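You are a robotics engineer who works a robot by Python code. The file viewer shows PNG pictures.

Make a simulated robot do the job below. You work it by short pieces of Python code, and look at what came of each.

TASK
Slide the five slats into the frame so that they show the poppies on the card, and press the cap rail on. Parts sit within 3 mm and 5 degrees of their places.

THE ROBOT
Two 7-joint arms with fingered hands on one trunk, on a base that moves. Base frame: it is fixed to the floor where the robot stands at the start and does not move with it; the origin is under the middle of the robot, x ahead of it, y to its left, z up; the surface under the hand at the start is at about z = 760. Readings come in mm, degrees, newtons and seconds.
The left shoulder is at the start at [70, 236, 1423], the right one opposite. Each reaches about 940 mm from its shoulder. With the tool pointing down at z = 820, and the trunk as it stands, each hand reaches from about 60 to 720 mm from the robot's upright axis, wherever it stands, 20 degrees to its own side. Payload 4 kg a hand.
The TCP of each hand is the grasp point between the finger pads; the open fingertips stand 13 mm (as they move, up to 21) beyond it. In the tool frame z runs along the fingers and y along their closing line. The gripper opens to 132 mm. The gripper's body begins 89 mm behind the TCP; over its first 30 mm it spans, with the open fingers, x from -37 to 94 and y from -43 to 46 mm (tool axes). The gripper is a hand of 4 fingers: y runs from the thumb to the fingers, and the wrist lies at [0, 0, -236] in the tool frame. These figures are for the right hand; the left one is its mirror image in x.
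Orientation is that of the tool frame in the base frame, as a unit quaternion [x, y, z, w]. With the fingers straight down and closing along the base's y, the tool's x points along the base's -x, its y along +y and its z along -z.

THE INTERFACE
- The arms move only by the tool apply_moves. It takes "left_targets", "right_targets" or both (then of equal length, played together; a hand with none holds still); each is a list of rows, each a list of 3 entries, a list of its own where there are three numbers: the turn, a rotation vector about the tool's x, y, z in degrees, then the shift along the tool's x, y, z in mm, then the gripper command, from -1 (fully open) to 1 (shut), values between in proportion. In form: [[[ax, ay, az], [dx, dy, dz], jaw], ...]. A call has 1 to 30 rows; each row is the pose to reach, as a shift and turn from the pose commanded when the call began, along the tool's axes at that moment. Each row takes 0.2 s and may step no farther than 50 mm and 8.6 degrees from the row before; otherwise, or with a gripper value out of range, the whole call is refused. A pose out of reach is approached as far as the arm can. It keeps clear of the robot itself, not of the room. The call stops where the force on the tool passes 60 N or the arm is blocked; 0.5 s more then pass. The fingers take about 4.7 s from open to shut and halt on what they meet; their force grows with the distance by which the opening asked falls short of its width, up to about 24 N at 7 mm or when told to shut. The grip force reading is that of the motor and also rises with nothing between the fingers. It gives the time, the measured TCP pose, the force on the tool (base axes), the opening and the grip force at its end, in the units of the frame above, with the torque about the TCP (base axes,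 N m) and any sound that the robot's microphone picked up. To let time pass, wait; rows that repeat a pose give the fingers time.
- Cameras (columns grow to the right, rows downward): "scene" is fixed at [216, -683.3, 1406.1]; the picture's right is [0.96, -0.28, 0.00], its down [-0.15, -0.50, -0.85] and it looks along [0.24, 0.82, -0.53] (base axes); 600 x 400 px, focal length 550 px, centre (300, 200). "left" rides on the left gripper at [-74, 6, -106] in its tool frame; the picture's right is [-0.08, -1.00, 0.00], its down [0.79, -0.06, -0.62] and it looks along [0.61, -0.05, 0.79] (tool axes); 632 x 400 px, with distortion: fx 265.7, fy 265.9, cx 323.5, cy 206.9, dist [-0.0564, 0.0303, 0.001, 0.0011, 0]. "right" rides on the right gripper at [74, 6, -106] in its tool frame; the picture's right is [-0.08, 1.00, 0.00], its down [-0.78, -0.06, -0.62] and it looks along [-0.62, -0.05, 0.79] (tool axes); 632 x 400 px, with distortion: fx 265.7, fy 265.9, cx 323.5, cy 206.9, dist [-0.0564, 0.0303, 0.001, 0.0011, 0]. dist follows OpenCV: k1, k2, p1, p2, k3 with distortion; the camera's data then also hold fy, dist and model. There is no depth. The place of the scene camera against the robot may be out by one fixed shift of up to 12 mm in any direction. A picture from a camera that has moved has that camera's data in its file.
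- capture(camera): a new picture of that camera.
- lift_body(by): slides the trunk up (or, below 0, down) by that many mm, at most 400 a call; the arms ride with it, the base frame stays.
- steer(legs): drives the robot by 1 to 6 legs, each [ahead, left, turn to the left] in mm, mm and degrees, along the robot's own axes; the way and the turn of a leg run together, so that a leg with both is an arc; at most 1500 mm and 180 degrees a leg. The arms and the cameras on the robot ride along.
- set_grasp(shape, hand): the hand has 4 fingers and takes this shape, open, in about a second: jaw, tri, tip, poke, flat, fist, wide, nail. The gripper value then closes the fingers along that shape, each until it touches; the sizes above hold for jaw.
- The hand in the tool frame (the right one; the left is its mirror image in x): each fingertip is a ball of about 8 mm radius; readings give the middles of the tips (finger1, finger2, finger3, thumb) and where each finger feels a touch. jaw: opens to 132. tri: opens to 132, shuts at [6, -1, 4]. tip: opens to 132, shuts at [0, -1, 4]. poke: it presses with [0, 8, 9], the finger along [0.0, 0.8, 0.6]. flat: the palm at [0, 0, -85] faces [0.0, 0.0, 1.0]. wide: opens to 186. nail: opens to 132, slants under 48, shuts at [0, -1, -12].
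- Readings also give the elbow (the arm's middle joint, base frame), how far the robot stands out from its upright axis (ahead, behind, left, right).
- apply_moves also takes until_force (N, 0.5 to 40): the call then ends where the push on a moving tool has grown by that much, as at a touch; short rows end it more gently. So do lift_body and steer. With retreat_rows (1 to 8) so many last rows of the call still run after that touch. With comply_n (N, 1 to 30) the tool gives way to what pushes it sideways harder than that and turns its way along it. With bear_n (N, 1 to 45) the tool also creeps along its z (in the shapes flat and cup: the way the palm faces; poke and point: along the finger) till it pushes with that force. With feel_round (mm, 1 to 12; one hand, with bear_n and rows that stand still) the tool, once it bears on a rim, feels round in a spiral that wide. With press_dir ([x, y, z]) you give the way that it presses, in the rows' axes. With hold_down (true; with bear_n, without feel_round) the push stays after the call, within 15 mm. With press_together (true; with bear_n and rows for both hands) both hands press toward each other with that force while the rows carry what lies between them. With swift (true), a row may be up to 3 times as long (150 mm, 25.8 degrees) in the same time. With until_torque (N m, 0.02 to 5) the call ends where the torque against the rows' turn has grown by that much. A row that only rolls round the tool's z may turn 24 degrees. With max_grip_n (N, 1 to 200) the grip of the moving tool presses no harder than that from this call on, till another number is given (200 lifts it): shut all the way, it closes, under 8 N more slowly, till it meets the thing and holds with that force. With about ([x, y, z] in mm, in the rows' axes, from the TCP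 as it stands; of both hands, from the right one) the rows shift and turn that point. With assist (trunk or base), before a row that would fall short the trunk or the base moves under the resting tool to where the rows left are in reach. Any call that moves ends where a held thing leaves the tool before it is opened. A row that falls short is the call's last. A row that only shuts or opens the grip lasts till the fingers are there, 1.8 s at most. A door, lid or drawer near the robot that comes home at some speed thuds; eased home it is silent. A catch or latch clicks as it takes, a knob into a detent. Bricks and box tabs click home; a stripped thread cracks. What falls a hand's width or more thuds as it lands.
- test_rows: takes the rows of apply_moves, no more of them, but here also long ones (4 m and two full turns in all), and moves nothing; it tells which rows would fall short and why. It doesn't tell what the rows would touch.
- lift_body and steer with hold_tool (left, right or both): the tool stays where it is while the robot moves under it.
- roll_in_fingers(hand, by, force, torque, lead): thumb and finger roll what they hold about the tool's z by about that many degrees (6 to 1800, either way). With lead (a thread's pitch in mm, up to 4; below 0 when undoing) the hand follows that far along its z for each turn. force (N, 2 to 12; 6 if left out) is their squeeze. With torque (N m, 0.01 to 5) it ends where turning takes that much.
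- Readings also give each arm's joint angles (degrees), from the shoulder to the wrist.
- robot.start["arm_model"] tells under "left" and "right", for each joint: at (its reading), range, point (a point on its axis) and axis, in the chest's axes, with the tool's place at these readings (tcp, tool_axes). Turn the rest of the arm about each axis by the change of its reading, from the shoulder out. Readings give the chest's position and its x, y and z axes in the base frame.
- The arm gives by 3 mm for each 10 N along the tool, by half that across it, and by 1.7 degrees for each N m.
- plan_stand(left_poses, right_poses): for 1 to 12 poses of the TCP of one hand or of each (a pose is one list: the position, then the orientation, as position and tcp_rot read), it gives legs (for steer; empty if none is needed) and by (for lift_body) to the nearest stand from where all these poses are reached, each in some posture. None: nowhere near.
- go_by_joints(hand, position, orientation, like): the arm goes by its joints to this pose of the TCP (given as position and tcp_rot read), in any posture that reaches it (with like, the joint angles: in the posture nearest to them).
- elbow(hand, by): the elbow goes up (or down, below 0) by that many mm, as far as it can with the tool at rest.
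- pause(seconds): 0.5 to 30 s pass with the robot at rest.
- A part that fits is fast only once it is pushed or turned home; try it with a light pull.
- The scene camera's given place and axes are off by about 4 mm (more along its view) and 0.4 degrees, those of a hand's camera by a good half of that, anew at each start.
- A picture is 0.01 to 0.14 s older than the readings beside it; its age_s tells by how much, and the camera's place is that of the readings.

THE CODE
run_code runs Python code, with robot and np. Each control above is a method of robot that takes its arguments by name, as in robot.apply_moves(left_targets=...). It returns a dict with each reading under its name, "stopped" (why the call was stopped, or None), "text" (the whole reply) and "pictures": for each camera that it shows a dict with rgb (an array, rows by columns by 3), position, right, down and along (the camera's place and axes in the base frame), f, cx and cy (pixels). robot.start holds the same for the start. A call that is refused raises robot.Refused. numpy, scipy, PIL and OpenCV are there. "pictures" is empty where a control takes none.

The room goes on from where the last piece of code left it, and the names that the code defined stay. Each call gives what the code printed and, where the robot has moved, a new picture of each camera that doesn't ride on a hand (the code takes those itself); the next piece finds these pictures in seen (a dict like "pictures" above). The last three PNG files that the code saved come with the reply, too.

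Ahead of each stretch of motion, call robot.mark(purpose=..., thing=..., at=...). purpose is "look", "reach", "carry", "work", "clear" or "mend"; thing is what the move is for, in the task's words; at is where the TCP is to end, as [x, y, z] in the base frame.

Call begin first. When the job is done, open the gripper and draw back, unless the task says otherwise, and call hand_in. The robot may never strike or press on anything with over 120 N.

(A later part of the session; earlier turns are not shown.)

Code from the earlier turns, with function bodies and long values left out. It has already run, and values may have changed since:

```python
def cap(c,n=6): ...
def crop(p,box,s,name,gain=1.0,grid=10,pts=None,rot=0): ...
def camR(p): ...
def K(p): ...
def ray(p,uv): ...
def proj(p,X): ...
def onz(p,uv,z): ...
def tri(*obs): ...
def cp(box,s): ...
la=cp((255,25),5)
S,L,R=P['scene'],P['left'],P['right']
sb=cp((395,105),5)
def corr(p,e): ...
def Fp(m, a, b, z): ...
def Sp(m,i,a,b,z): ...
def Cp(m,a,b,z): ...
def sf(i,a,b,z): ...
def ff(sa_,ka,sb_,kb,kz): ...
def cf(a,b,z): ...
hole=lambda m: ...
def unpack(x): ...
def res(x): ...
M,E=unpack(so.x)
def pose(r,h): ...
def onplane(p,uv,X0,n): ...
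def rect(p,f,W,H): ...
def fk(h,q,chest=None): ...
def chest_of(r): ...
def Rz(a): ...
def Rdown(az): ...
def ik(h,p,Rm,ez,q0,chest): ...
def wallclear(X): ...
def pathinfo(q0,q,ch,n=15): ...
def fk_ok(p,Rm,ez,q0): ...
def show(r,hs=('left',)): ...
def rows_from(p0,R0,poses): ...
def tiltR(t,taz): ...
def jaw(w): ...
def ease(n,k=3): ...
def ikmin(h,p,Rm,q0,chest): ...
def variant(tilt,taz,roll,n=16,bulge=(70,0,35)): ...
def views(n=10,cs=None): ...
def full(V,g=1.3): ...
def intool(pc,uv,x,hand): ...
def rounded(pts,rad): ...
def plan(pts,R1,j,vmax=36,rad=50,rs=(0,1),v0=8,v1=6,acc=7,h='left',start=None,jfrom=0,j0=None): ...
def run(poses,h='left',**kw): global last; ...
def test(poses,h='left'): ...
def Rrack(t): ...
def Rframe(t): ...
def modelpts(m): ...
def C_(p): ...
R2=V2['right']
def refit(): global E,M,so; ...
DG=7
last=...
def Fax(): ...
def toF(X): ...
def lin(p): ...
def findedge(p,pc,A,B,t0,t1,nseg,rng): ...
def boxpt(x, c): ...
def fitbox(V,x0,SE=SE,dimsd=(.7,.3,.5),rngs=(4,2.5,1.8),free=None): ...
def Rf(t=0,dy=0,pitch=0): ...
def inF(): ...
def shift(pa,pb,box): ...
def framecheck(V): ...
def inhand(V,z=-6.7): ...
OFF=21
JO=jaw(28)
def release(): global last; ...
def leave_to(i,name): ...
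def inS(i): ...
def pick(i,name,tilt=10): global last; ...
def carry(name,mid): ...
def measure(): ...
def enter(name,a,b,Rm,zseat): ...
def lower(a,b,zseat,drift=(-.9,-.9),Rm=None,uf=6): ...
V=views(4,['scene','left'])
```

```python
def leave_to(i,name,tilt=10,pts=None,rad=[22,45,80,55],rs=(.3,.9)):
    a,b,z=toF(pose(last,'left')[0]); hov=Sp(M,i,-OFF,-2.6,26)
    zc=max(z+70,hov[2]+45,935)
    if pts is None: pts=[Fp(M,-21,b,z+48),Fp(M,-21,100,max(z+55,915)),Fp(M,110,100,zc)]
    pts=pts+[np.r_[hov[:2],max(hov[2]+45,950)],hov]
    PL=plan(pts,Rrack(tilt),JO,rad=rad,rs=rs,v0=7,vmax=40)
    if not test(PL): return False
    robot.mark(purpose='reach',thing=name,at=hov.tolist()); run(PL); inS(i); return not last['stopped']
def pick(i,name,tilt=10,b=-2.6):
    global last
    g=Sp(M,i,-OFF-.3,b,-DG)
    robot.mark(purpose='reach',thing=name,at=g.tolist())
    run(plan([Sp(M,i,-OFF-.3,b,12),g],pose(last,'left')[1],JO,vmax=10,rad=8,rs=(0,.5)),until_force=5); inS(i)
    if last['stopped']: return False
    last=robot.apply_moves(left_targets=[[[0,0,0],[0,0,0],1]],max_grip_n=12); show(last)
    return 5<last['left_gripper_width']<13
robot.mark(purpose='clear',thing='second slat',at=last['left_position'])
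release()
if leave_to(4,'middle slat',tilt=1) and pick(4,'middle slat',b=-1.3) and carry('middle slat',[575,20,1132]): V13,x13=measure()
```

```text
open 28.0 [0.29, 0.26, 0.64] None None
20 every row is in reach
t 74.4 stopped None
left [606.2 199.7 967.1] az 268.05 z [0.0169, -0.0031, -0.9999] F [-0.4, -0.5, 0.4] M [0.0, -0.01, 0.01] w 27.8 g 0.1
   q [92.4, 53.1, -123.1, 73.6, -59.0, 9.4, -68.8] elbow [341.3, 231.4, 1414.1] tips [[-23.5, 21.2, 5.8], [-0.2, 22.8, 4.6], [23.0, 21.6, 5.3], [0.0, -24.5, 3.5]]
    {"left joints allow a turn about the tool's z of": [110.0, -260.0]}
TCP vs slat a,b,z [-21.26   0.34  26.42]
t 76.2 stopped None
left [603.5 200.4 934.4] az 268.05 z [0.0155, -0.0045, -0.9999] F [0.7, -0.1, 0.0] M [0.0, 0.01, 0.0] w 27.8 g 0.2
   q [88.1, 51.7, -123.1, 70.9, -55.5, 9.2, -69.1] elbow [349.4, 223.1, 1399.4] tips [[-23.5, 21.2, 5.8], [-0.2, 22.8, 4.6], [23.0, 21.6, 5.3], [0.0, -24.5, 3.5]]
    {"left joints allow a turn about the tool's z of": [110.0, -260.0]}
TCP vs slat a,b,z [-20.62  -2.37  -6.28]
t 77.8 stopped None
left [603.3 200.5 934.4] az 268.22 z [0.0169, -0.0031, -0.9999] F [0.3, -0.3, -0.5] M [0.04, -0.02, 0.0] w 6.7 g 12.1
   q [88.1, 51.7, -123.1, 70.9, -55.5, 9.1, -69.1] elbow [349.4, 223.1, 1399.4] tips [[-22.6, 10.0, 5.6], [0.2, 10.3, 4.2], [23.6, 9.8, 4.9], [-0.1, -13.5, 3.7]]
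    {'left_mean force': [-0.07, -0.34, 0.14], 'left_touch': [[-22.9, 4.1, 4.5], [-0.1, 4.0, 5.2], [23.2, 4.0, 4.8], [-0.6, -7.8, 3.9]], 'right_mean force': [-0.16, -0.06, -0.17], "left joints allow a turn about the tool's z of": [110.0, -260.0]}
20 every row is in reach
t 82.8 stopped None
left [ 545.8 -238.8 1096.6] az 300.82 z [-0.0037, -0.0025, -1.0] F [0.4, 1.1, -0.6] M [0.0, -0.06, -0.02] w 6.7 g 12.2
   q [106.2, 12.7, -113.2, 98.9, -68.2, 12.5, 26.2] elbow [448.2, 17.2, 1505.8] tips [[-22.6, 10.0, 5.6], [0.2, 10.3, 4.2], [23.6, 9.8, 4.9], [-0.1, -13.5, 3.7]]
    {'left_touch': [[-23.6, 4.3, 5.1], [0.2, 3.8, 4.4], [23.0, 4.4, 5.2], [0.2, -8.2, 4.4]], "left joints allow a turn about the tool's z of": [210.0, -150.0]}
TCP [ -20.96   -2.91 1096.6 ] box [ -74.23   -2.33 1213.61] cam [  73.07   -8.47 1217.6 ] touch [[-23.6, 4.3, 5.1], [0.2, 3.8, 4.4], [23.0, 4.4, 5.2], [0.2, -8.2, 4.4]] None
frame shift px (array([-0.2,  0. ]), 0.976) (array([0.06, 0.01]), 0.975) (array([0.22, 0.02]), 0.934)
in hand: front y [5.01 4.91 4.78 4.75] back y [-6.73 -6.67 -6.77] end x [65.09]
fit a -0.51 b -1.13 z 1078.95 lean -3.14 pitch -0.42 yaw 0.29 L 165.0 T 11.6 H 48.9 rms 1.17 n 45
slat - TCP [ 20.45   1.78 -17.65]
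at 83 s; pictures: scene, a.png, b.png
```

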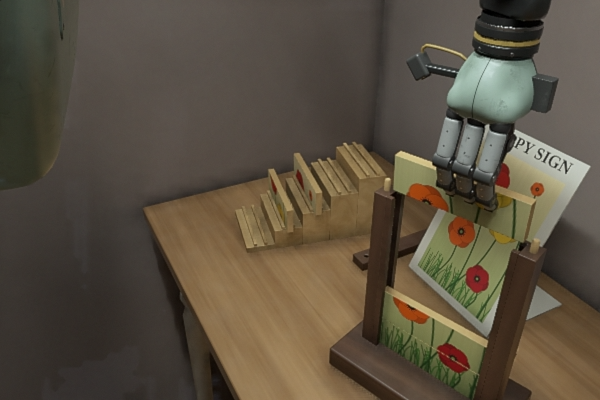

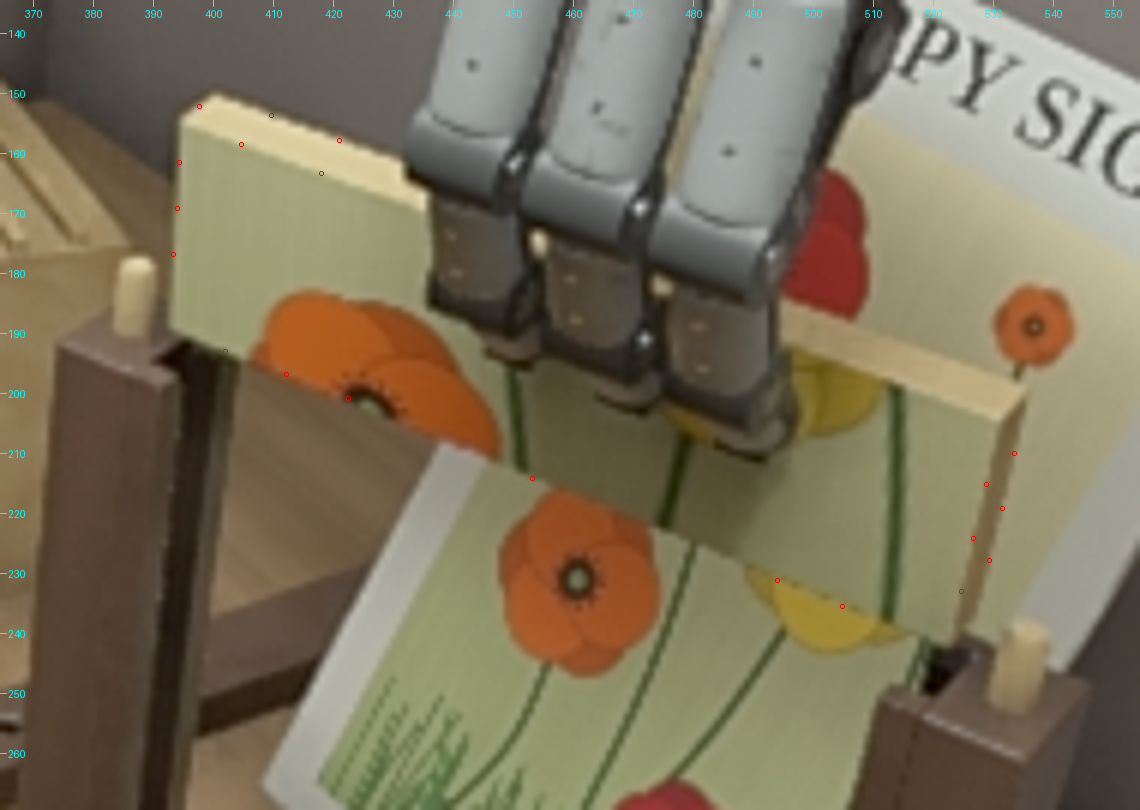

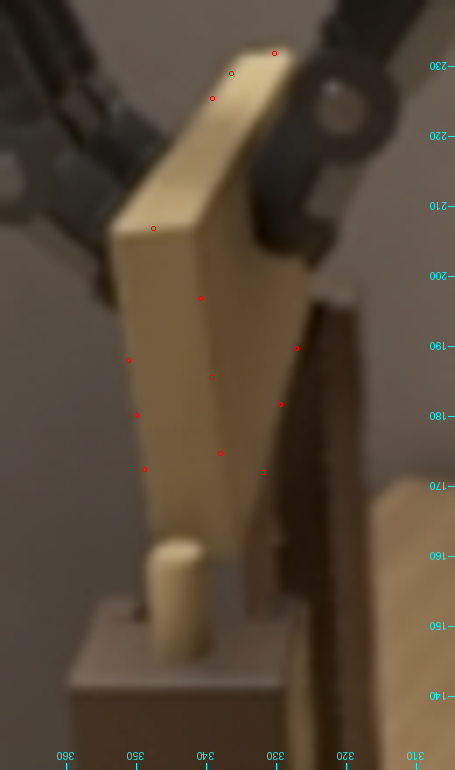

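```python
def insert(name,a,b,a2,b2,zseat,Rm=None):
    p0,R0=pose(last,'left'); z=p0[2]
    robot.mark(purpose='carry',thing=name,at=Fp(M,a2,b2,zseat).tolist())
    pts=[Fp(M,a,b,z-5),Fp(M,a,b,1080)]+([Fp(M,a2,b2,1045)] if zseat<1030 else [])+[Fp(M,a2,b2,zseat-3.5)]
    run(plan(pts,R0 if Rm is None else Rm,1,vmax=12,v0=2.5,v1=1.5,acc=1.3,rad=3,rs=(0,.1)),until_force=6); inF()
    V=views(4,['scene','left']); framecheck(V); crop(V['left'],(200,0,450,400),2,'b.png',1.4,grid=20); crop(V['scene'],(320,160,560,400),4,'a.png',1.3)
insert('middle slat',-21,-2.9,-21.2,-2.2,937.3)
```

```text
t 90.6 stopped stopped in row 21 (left hand): the force on the tool changed by as much as was asked; the commanded pose now lies on the row's line, as far along as the tool got
left [ 548.4 -238.   937.3] az 300.82 z [-0.0037, -0.0025, -1.0] F [-1.0, -0.4, 0.8] M [-0.03, 0.04, 0.03] w 6.6 g 11.8
   q [90.1, 7.5, -123.0, 86.4, -56.9, 2.1, 20.3] elbow [464.0, -10.7, 1405.5] tips [[-23.1, 9.7, 5.9], [0.2, 10.3, 4.2], [23.7, 11.3, 4.7], [-0.1, -13.5, 3.7]]
    {'left_touch': [[-23.3, 4.5, 5.5], [-0.2, 4.9, 5.4], [22.6, 4.5, 4.8], [0.4, -7.3, 3.9]], "left joints allow a turn about the tool's z of": [200.0, -160.0], 'stopped in row 21 (left hand)': "the force on the tool changed by as much as was asked; the commanded pose now lies on the row's line, as far along as the tool got"}
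TCP [-21.6   -0.27 937.3 ] box [ -74.87    0.31 1054.31] cam [  72.42   -5.83 1058.3 ] touch [[-23.3, 4.5, 5.5], [-0.2, 4.9, 5.4], [22.6, 4.5, 4.8], [0.4, -7.3, 3.9]] None
frame shift px (array([-0.21, -0.  ]), 0.975) (array([ 0.06, -0.03]), 0.968) (array([ 0.06, -0.11]), 0.993)
at 91 s; pictures: scene, b.png, a.png
```

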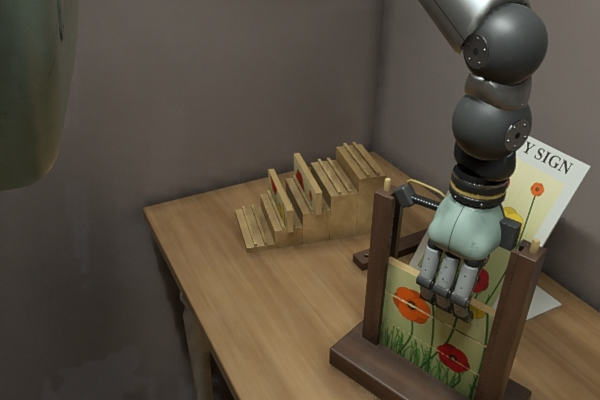

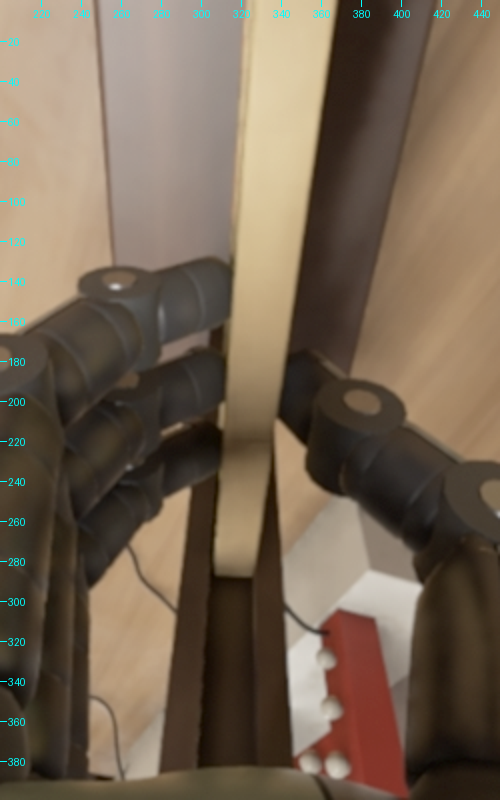

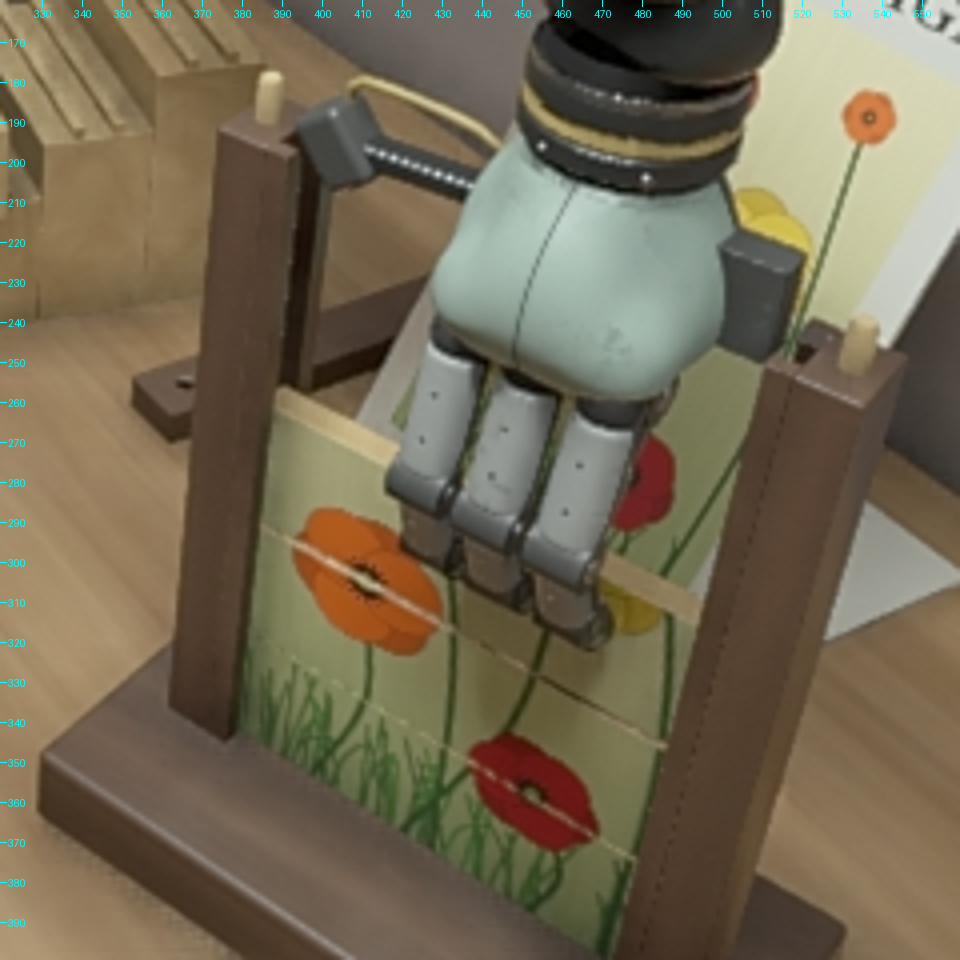

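```python
robot.mark(purpose='clear',thing='middle slat',at=last['left_position'])
release()
if leave_to(1,'fourth slat') and pick(1,'fourth slat') and carry('fourth slat',[525,20,1132]): V14,x14=measure()
```

```text
open 25.9 [-0.46, -0.75, 0.8] None None
21 every row is in reach
t 97.2 stopped None
left [439.4 202.7 878.8] az 268.71 z [0.1831, -0.0021, -0.9831] F [0.5, -0.2, 0.4] M [-0.02, -0.02, 0.04] w 26.0 g 0.0
   q [74.2, 79.0, -119.4, 103.9, -36.0, -16.2, -73.3] elbow [201.4, 305.8, 1383.4] tips [[-23.3, 21.9, 6.7], [-0.2, 22.4, 6.6], [22.3, 22.6, 6.9], [-0.6, -23.5, 4.0]]
    {"left joints allow a turn about the tool's z of": [100.0, -240.0]}
TCP vs slat a,b,z [-22.33  -1.65  28.13]
t 99.1 stopped None
left [439.5 204.1 842. ] az 268.71 z [0.1831, -0.0021, -0.9831] F [0.0, 0.1, -0.7] M [0.01, -0.02, 0.02] w 26.0 g 0.0
   q [69.5, 74.9, -120.5, 98.7, -30.1, -15.3, -73.8] elbow [218.6, 297.6, 1369.2] tips [[-23.3, 21.9, 6.7], [-0.2, 22.4, 6.6], [22.3, 22.6, 6.9], [-0.6, -23.5, 4.0]]
    {"left joints allow a turn about the tool's z of": [100.0, -250.0]}
TCP vs slat a,b,z [-20.93  -1.58  -8.67]
t 100.7 stopped None
left [439.6 204.  843.1] az 268.71 z [0.1803, -0.002, -0.9836] F [-0.6, -0.3, -0.1] M [0.01, 0.05, 0.03] w 6.3 g 11.5
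   q [69.5, 74.9, -120.5, 98.7, -30.2, -15.3, -73.7] elbow [218.6, 297.6, 1369.2] tips [[-23.6, 10.6, 6.7], [-0.4, 11.4, 5.2], [22.9, 11.5, 5.6], [0.1, -14.6, 4.0]]
    {'left_mean force': [-0.19, -0.14, -0.11], 'left_touch': [[-23.6, 5.4, 6.9], [0.2, 5.3, 6.1], [22.7, 4.6, 6.6], [0.4, -7.6, 3.3]], 'right_mean force': [-0.02, -0.05, 0.02], "left joints allow a turn about the tool's z of": [100.0, -250.0]}
23 every row is in reach
t 106.3 stopped None
left [ 544.3 -241.  1097.8] az 300.51 z [-0.0007, 0.0027, -1.0] F [1.2, -1.1, -1.1] M [-0.03, 0.01, 0.01] w 6.1 g 12.3
   q [106.1, 12.5, -112.9, 99.2, -68.5, 12.2, 26.5] elbow [450.8, 14.5, 1502.7] tips [[-22.5, 11.0, 6.7], [-0.4, 11.4, 5.2], [22.9, 11.5, 5.6], [0.1, -14.6, 4.0]]
    {'left_touch': [[-22.9, 5.8, 6.2], [0.2, 4.8, 4.9], [22.6, 5.1, 6.0], [0.3, -7.3, 2.3]], "left joints allow a turn about the tool's z of": [210.0, -150.0]}
TCP [ -22.08   -5.32 1097.8 ] box [ -75.7    -5.65 1214.65] cam [  71.62  -11.   1219.05] touch [[-22.9, 5.8, 6.2], [0.2, 4.8, 4.9], [22.6, 5.1, 6.0], [0.3, -7.3, 2.3]] None
frame shift px (array([-0.2 ,  0.02]), 0.975) (array([0.06, 0.03]), 0.974) (array([0.22, 0.01]), 0.946)
in hand: front y [5.49 5.57 5.55 6.24] back y [-5.96 -5.81 -5.9 ] end x [63.98]
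fit a -0.08 b -5.32 z 1079.47 lean 0.74 pitch -1.54 yaw 0.77 L 164.6 T 11.5 H 49.1 rms 0.78 n 45
slat - TCP [ 22.     0.01 -18.33]
at 106 s; pictures: scene, a.png, b.png
```

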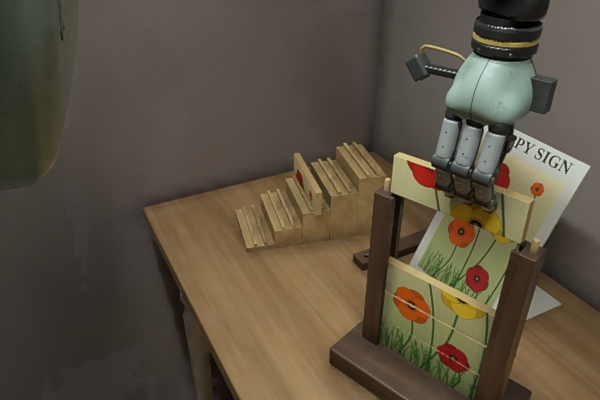

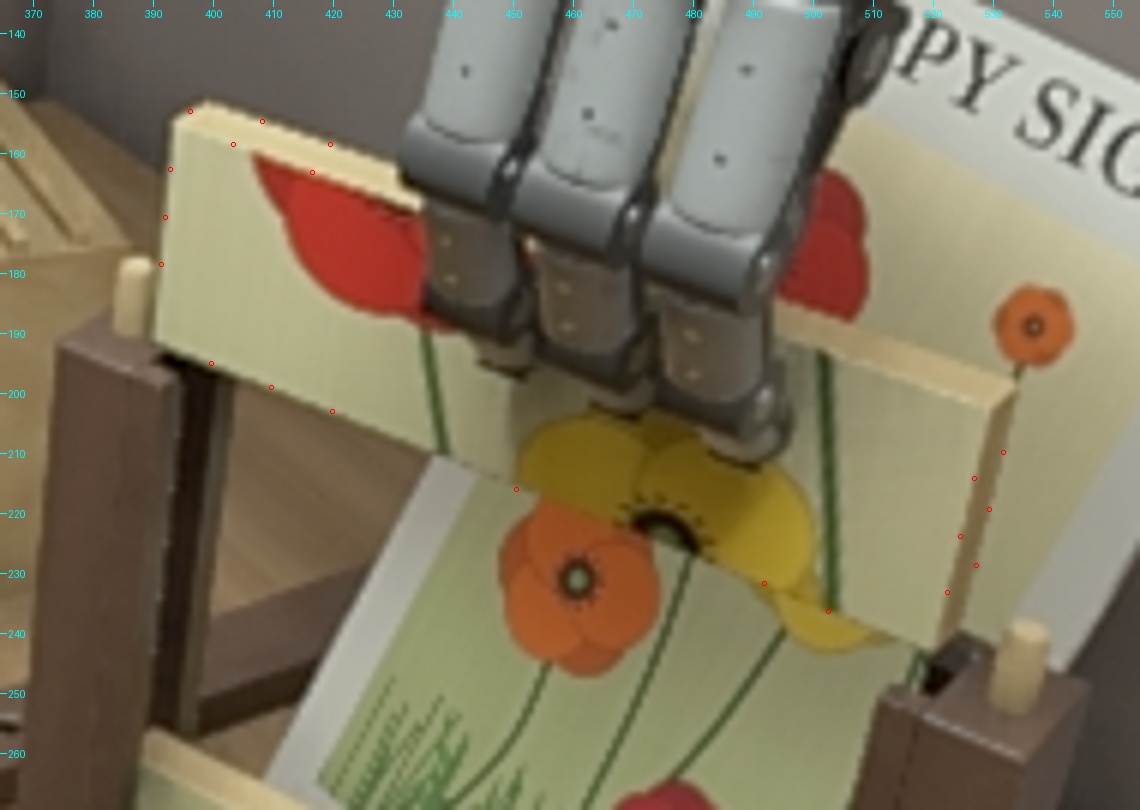

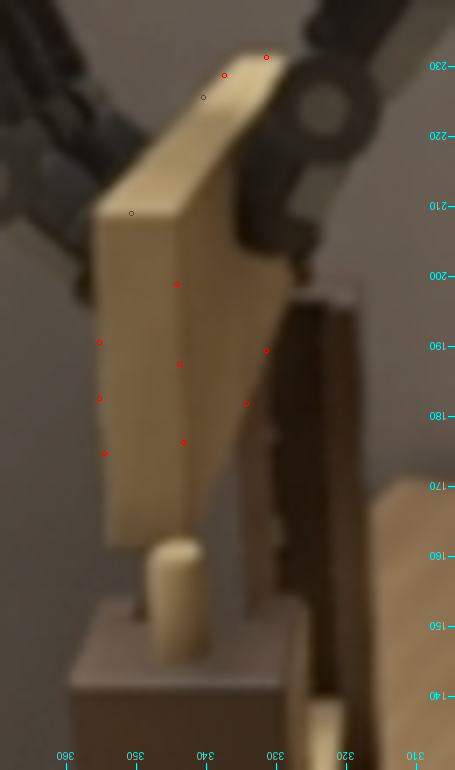

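```python
def fixR(x,klean=0):
    return Rz(x[5])@tiltR(-x[4],M['fa'])@tiltR(x[3]*klean,M['fa']-90)@pose(last,'left')[1]
def insert(name,a,b,a2,b2,zseat,Rm=None):
    p0,R0=pose(last,'left'); z=p0[2]
    robot.mark(purpose='carry',thing=name,at=Fp(M,a2,b2,zseat).tolist())
    pts=[Fp(M,a,b,z-3),Fp(M,a,b,1080)]+([Fp(M,a2,b2,1045)] if zseat<1030 else [])+[Fp(M,a2,b2,zseat-3.5)]
    run(plan(pts,R0 if Rm is None else Rm,1,vmax=12,v0=2,v1=1.5,acc=1.1,rad=2,rs=(0,6/(z-zseat))),until_force=6); inF()
    V=views(4,['scene','left']); framecheck(V); crop(V['left'],(200,0,450,400),2,'b.png',1.4,grid=20); crop(V['scene'],(320,160,560,400),4,'a.png',1.3)
insert('fourth slat',-22.9,-1.7,-22.9,-1.7,987.3,fixR(x14))
```

```text
t 111.7 stopped None
left [ 547.8 -239.1  986.1] az 301.02 z [-0.0123, 0.023, -0.9997] F [-0.7, 0.0, 5.6] M [0.01, 0.01, 0.0] w 6.2 g 12.1
   q [95.0, 7.9, -119.9, 89.7, -62.1, 5.4, 22.8] elbow [464.8, -14.3, 1437.1] tips [[-22.5, 11.0, 6.7], [-0.4, 11.4, 5.2], [22.9, 10.4, 4.6], [0.1, -14.6, 4.0]]
    {'left_touch': [[-22.4, 5.0, 6.1], [0.0, 4.6, 5.5], [23.3, 4.6, 5.8], [-0.4, -6.6, 2.9]], "left joints allow a turn about the tool's z of": [210.0, -160.0]}
TCP [-22.24  -1.34 986.1 ] box [ -78.57   -1.25 1101.67] cam [  68.55   -7.92 1109.5 ] touch [[-22.4, 5.0, 6.1], [0.0, 4.6, 5.5], [23.3, 4.6, 5.8], [-0.4, -6.6, 2.9]] None
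frame shift px (array([-0.2, -0. ]), 0.976) (array([0.02, 0.01]), 0.974) (array([ 0.16, -0.13]), 0.968)
at 112 s; pictures: scene, b.png, a.png
```

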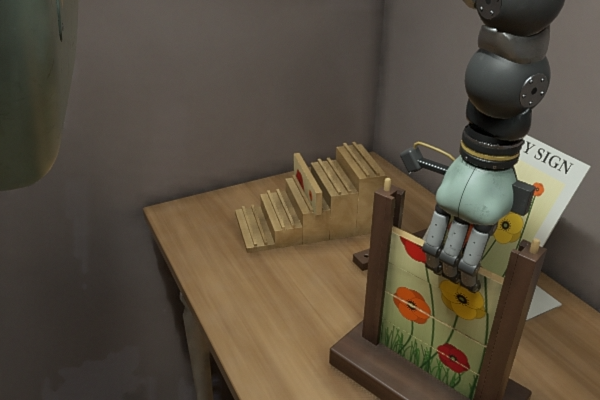

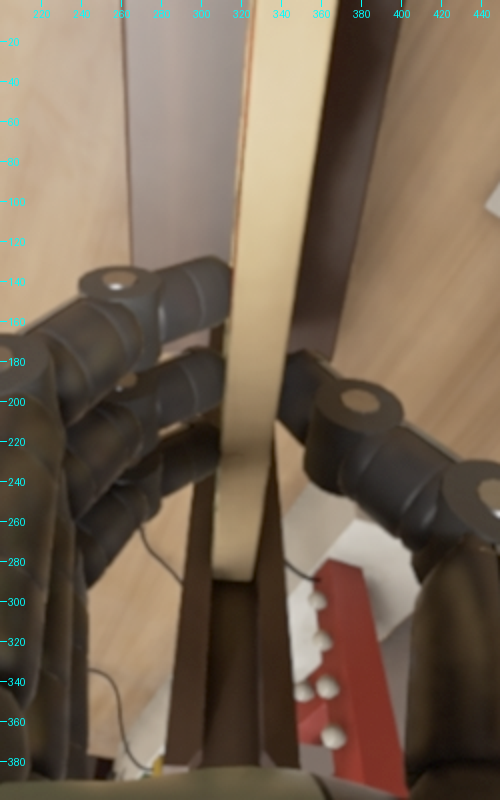

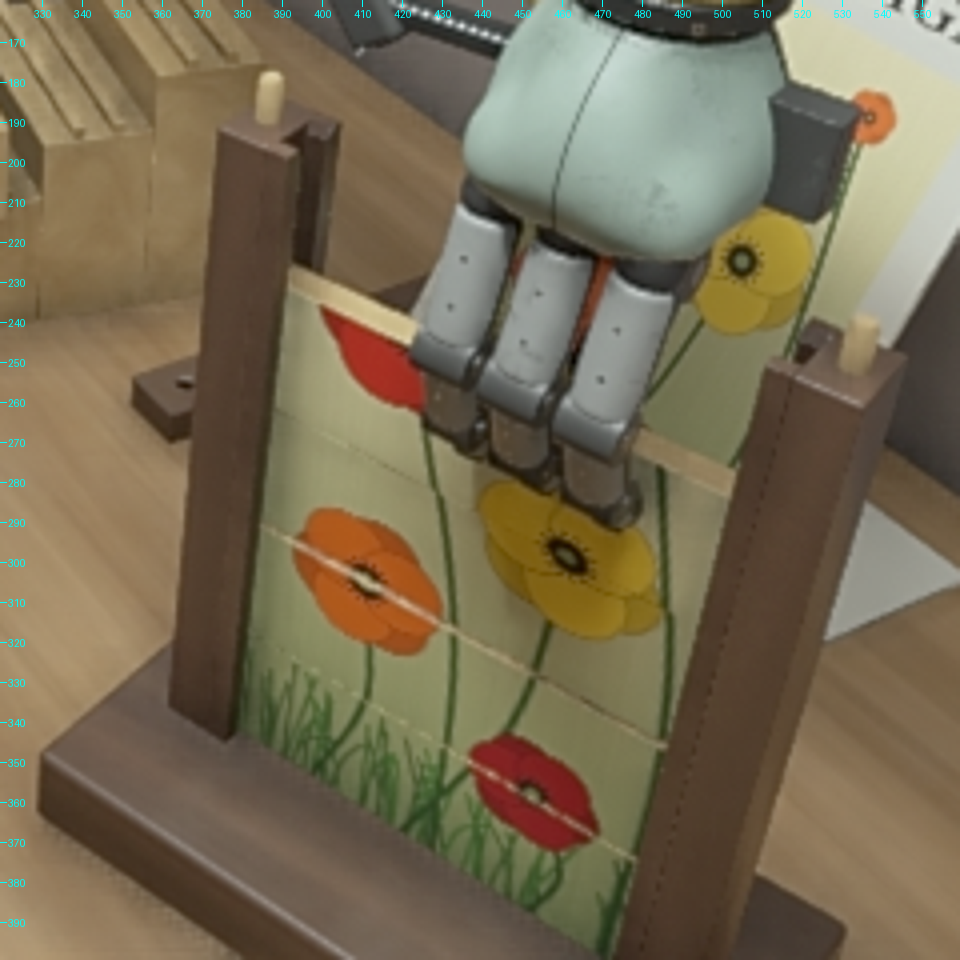

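```python
robot.mark(purpose='clear',thing='fourth slat',at=last['left_position'])
release()
if leave_to(2,'top slat',tilt=5,pts=[Fp(M,-22,-1.3,1040),Fp(M,35,82,1062),Fp(M,150,88,1055)],rad=[25,50,80,55],rs=(.2,.9)) and pick(2,'top slat',b=-1.8) and carry('top slat',[540,20,1132]): V15,x15=measure()
```

```text
open 26.2 [0.29, 0.07, 0.5] None None
19 every row is in reach
t 118.8 stopped None
left [492.7 202.6 905.7] az 268.94 z [0.0833, -0.0022, -0.9965] F [0.5, 0.1, 0.3] M [0.02, 0.02, -0.02] w 26.1 g 0.1
   q [85.2, 70.4, -122.9, 95.4, -48.2, -6.8, -67.5] elbow [253.8, 285.8, 1391.1] tips [[-22.5, 21.9, 5.5], [-0.4, 21.4, 5.9], [23.5, 21.5, 6.4], [-0.3, -24.0, 4.4]]
    {"left joints allow a turn about the tool's z of": [110.0, -240.0]}
TCP vs slat a,b,z [-21.13  -3.31  25.03]
t 120.4 stopped None
left [493.6 201.8 872.4] az 268.94 z [0.0819, -0.0036, -0.9966] F [0.3, 0.3, -0.9] M [0.02, -0.03, 0.01] w 26.1 g 0.1
   q [80.4, 67.2, -123.2, 91.4, -43.4, -6.4, -67.9] elbow [267.7, 280.4, 1375.8] tips [[-22.5, 21.9, 5.5], [-0.4, 21.4, 5.9], [23.5, 21.5, 6.4], [-0.3, -24.0, 4.4]]
    {"left joints allow a turn about the tool's z of": [110.0, -250.0]}
TCP vs slat a,b,z [-21.9   -2.39  -8.27]
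t 122.1 stopped None
left [493.8 201.9 872.7] az 268.94 z [0.0833, -0.0022, -0.9965] F [-1.3, 0.1, 0.0] M [-0.02, 0.0, -0.05] w 4.6 g 11.8
   q [80.5, 67.2, -123.2, 91.4, -43.4, -6.4, -67.9] elbow [267.7, 280.4, 1375.8] tips [[-23.3, 11.0, 4.3], [-0.1, 10.6, 5.7], [22.4, 10.1, 6.2], [0.6, -13.7, 4.1]]
    {'left_mean force': [-0.16, 0.13, 0.03], 'left_touch': [[-23.3, 4.5, 5.6], [-0.3, 6.0, 6.1], [23.1, 4.5, 6.0], [-0.5, -6.2, 4.0]], 'right_mean force': [-0.12, 0.15, -0.08], "left joints allow a turn about the tool's z of": [110.0, -250.0]}
at 122 s; pictures: scene
```

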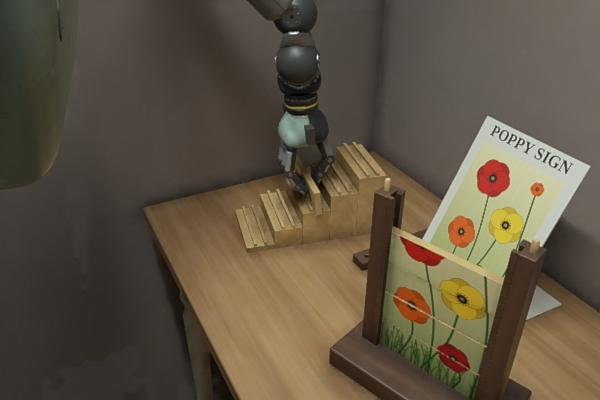

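```python
if carry('top slat',[540,20,1132]): V15,x15=measure()
```

```text
22 every row is in reach
t 127.0 stopped None
left [ 544.1 -239.3 1096.4] az 300.25 z [0.0025, -0.0037, -1.0] F [-0.2, -1.0, -0.2] M [-0.02, 0.04, 0.04] w 4.9 g 12.6
   q [105.5, 13.0, -112.0, 99.0, -69.3, 11.9, 25.8] elbow [449.7, 20.3, 1499.1] tips [[-23.3, 11.0, 4.3], [-0.1, 10.6, 5.7], [22.4, 10.1, 6.2], [0.6, -13.7, 4.1]]
    {'left_touch': [[-22.8, 4.5, 5.3], [0.4, 4.3, 6.3], [23.8, 3.9, 6.5], [0.1, -6.8, 4.4]], "left joints allow a turn about the tool's z of": [210.0, -150.0]}
TCP [ -20.52   -4.63 1096.4 ] box [ -73.29   -5.12 1213.64] cam [  74.07   -9.82 1216.98] touch [[-22.8, 4.5, 5.3], [0.4, 4.3, 6.3], [23.8, 3.9, 6.5], [0.1, -6.8, 4.4]] None
frame shift px (array([-0.19, -0.01]), 0.977) (array([0.02, 0.  ]), 0.975) (array([ 0.2 , -0.06]), 0.951)
in hand: front y [4.5  4.12 5.78 5.11] back y [-9.17 -9.36 -5.75] end x [60.95]
fit a 1.09 b -3.71 z 1080.53 lean -2.80 pitch 0.61 yaw -0.27 L 164.5 T 11.6 H 48.9 rms 0.9 n 45
slat - TCP [ 21.61   0.92 -15.87]
at 127 s; pictures: scene, a.png, b.png
```

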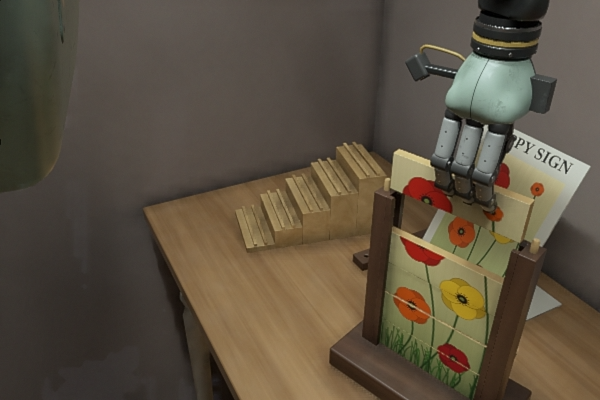

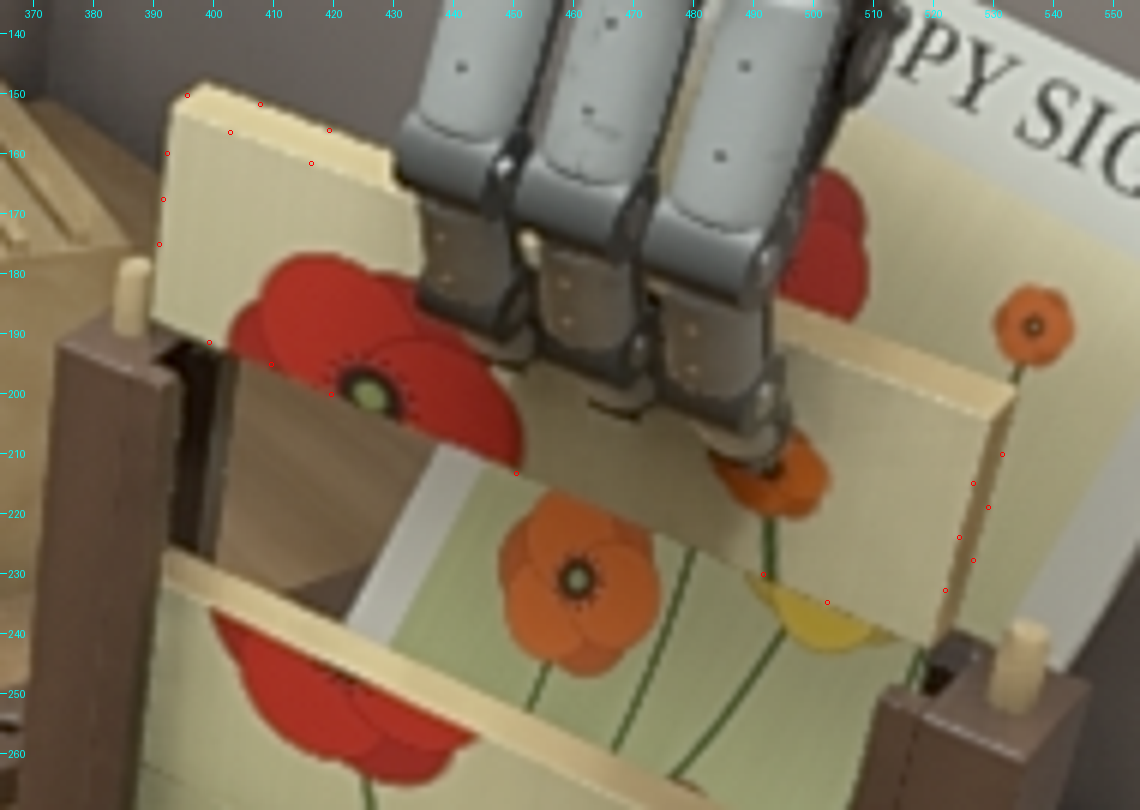

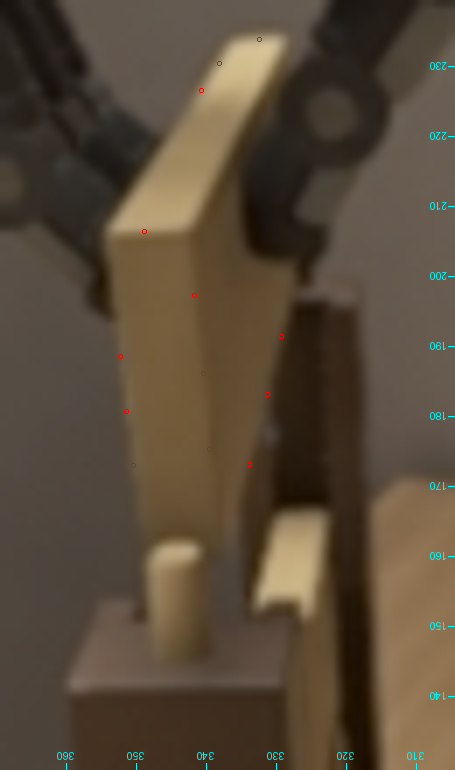

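```python
insert('top slat',-21.9,-1.3,-21.9,-1.3,1034.9,fixR(x15,.7))
```

```text
t 130.5 stopped None
left [ 546.8 -236.6 1036. ] az 300.26 z [-0.0157, -0.0233, -0.9996] F [1.8, -0.3, 2.0] M [-0.04, 0.0, -0.05] w 4.9 g 11.9
   q [98.8, 12.7, -115.0, 95.2, -65.1, 7.5, 22.5] elbow [456.2, 18.4, 1462.2] tips [[-23.3, 11.0, 4.3], [-0.1, 10.6, 5.7], [22.4, 10.1, 6.2], [0.6, -13.7, 4.1]]
    {'left_touch': [[-23.2, 5.2, 4.2], [0.3, 5.1, 5.1], [23.0, 4.6, 5.6], [0.1, -7.7, 4.1]], "left joints allow a turn about the tool's z of": [210.0, -150.0]}
TCP [ -19.58   -0.92 1036.  ] box [ -71.47    1.58 1153.6 ] cam [  75.92   -3.03 1155.96] touch [[-23.2, 5.2, 4.2], [0.3, 5.1, 5.1], [23.0, 4.6, 5.6], [0.1, -7.7, 4.1]] None
frame shift px (array([-0.19, -0.02]), 0.977) (array([ 0.01, -0.06]), 0.975) (array([ 0.11, -0.02]), 0.942)
at 130 s; pictures: scene, b.png, a.png
```

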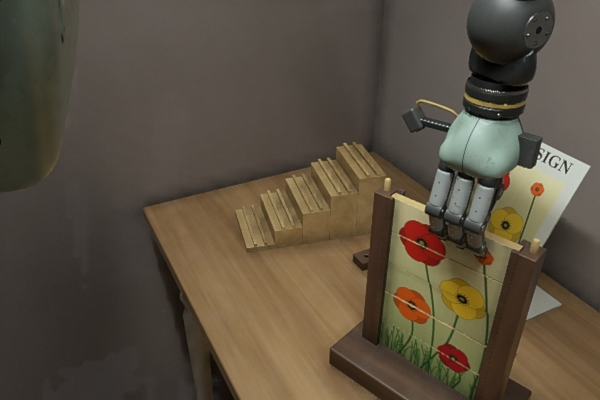

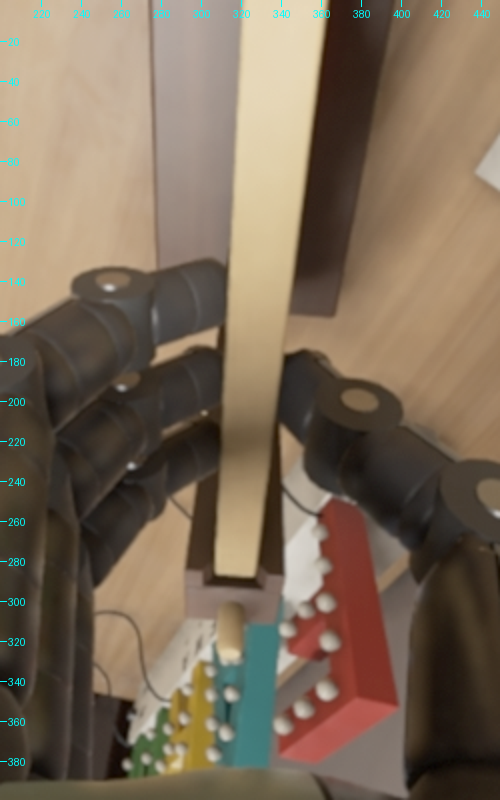

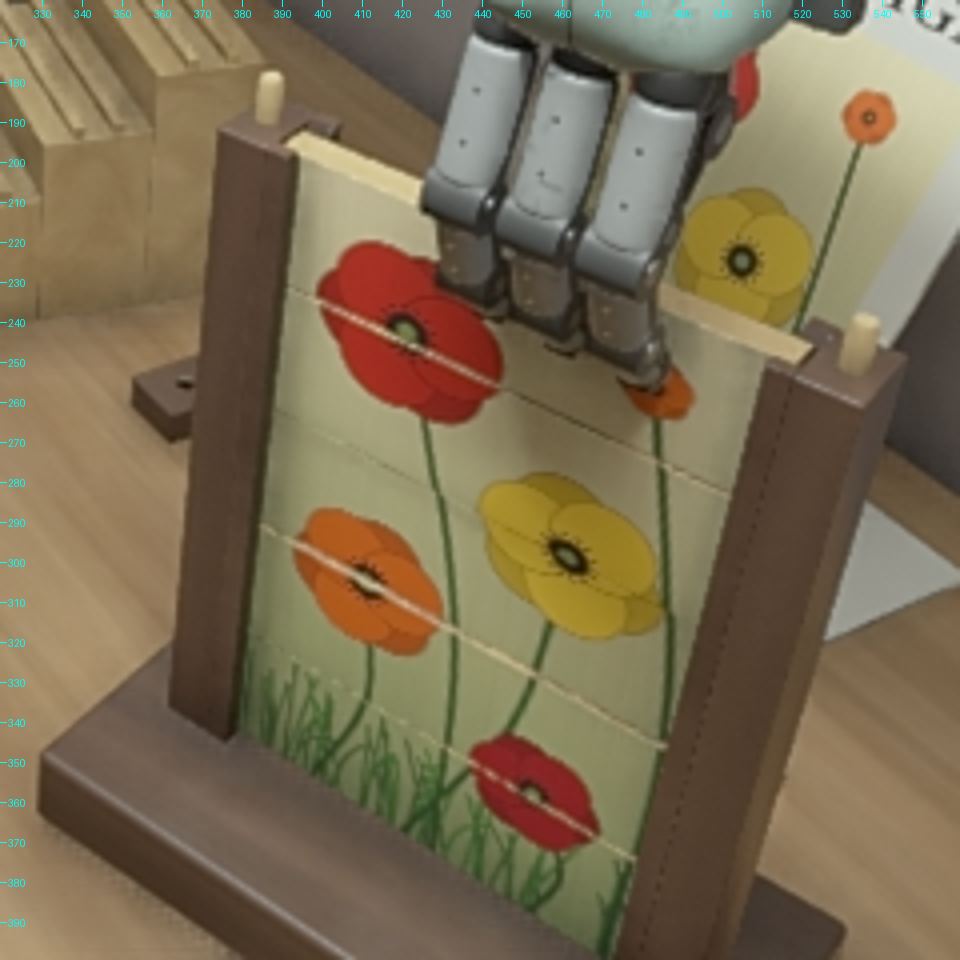

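```python
def toC(X):
    t=np.radians(M['ca']); d=np.array(X)-[M['cx'],M['cy'],M['z0']]; return np.array([d@[np.cos(t),np.sin(t),0],d@[-np.sin(t),np.cos(t),0],d[2]])
print('rack corner',toC(onz(C_(L),la(1103,246),M['sz']+120-49.3)),'card BL',toC(tri((C_(S),sb(68,805)),(C_(R),(430,115.5)))[0]),'card TL',toC(tri((C_(S),sb(463,53)),(C_(R2),(132.3,203.5)))[0]))
SC=-38
hovc=Cp(M,SC,1,52); Rc_=Rdown(M['ca']+180); JC=jaw(45)
robot.mark(purpose='clear',thing='top slat',at=last['left_position'])
release()
PL=plan([Fp(M,-20,-1,1090),np.array([600,-80,1090.]),Cp(M,SC-6,-3,250),hovc],Rc_,JC,rad=[28,70,80],rs=(.08,.68),v0=7,vmax=36)
if test(PL):
    robot.mark(purpose='reach',thing='cap rail',at=hovc.tolist()); run(PL); print(toC(pose(last,'left')[0]))
V16=views(10); framecheck(V16)
crop(V16['left'],(0,0,632,400),2,'a.png',1.5,grid=50,pts=proj(C_(V16['left']),[Cp(M,a,b*M['cW']/2,M['cH']) for a in(-112.4,-80,-40,0,30) for b in(-1,1)]+[Cp(M,-M['ap'],0,M['cH'])]))
crop(V16['right'],(130,60,290,260),5,'b.png',1.5,rot=180)
crop(V16['scene'],(320,130,560,400),4,'c.png',1.3)
```

```text
rack corner [ -7.99  69.71 129.04] card BL [-31.19 -47.34   0.97] card TL [ 95.29 -50.39 274.37]
open 28.8 [-0.03, 0.07, 0.49] None None
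26 every row is in reach
t 138.6 stopped None
left [617.3  77.6 812.3] az 192.40 z [-0.0016, -0.0042, -1.0] F [-0.3, 0.1, -0.3] M [-0.01, 0.0, 0.0] w 45.2 g 0.1
   q [73.6, 31.9, -124.3, 57.8, -45.5, 8.8, -133.6] elbow [404.6, 129.3, 1317.3] tips [[-22.9, 29.9, 4.7], [-0.2, 30.9, 4.7], [22.8, 30.9, 5.5], [-0.3, -31.2, 3.8]]
    {"left joints allow a turn about the tool's z of": [50.0, -360.0]}
[-38.46   1.25  49.97]
frame shift px (array([-0.15,  0.05]), 0.978) (array([-0.06,  0.01]), 0.982) (array([ 0.01, -0.09]), 0.991)
at 139 s; pictures: scene, a.png, b.png, c.png
```

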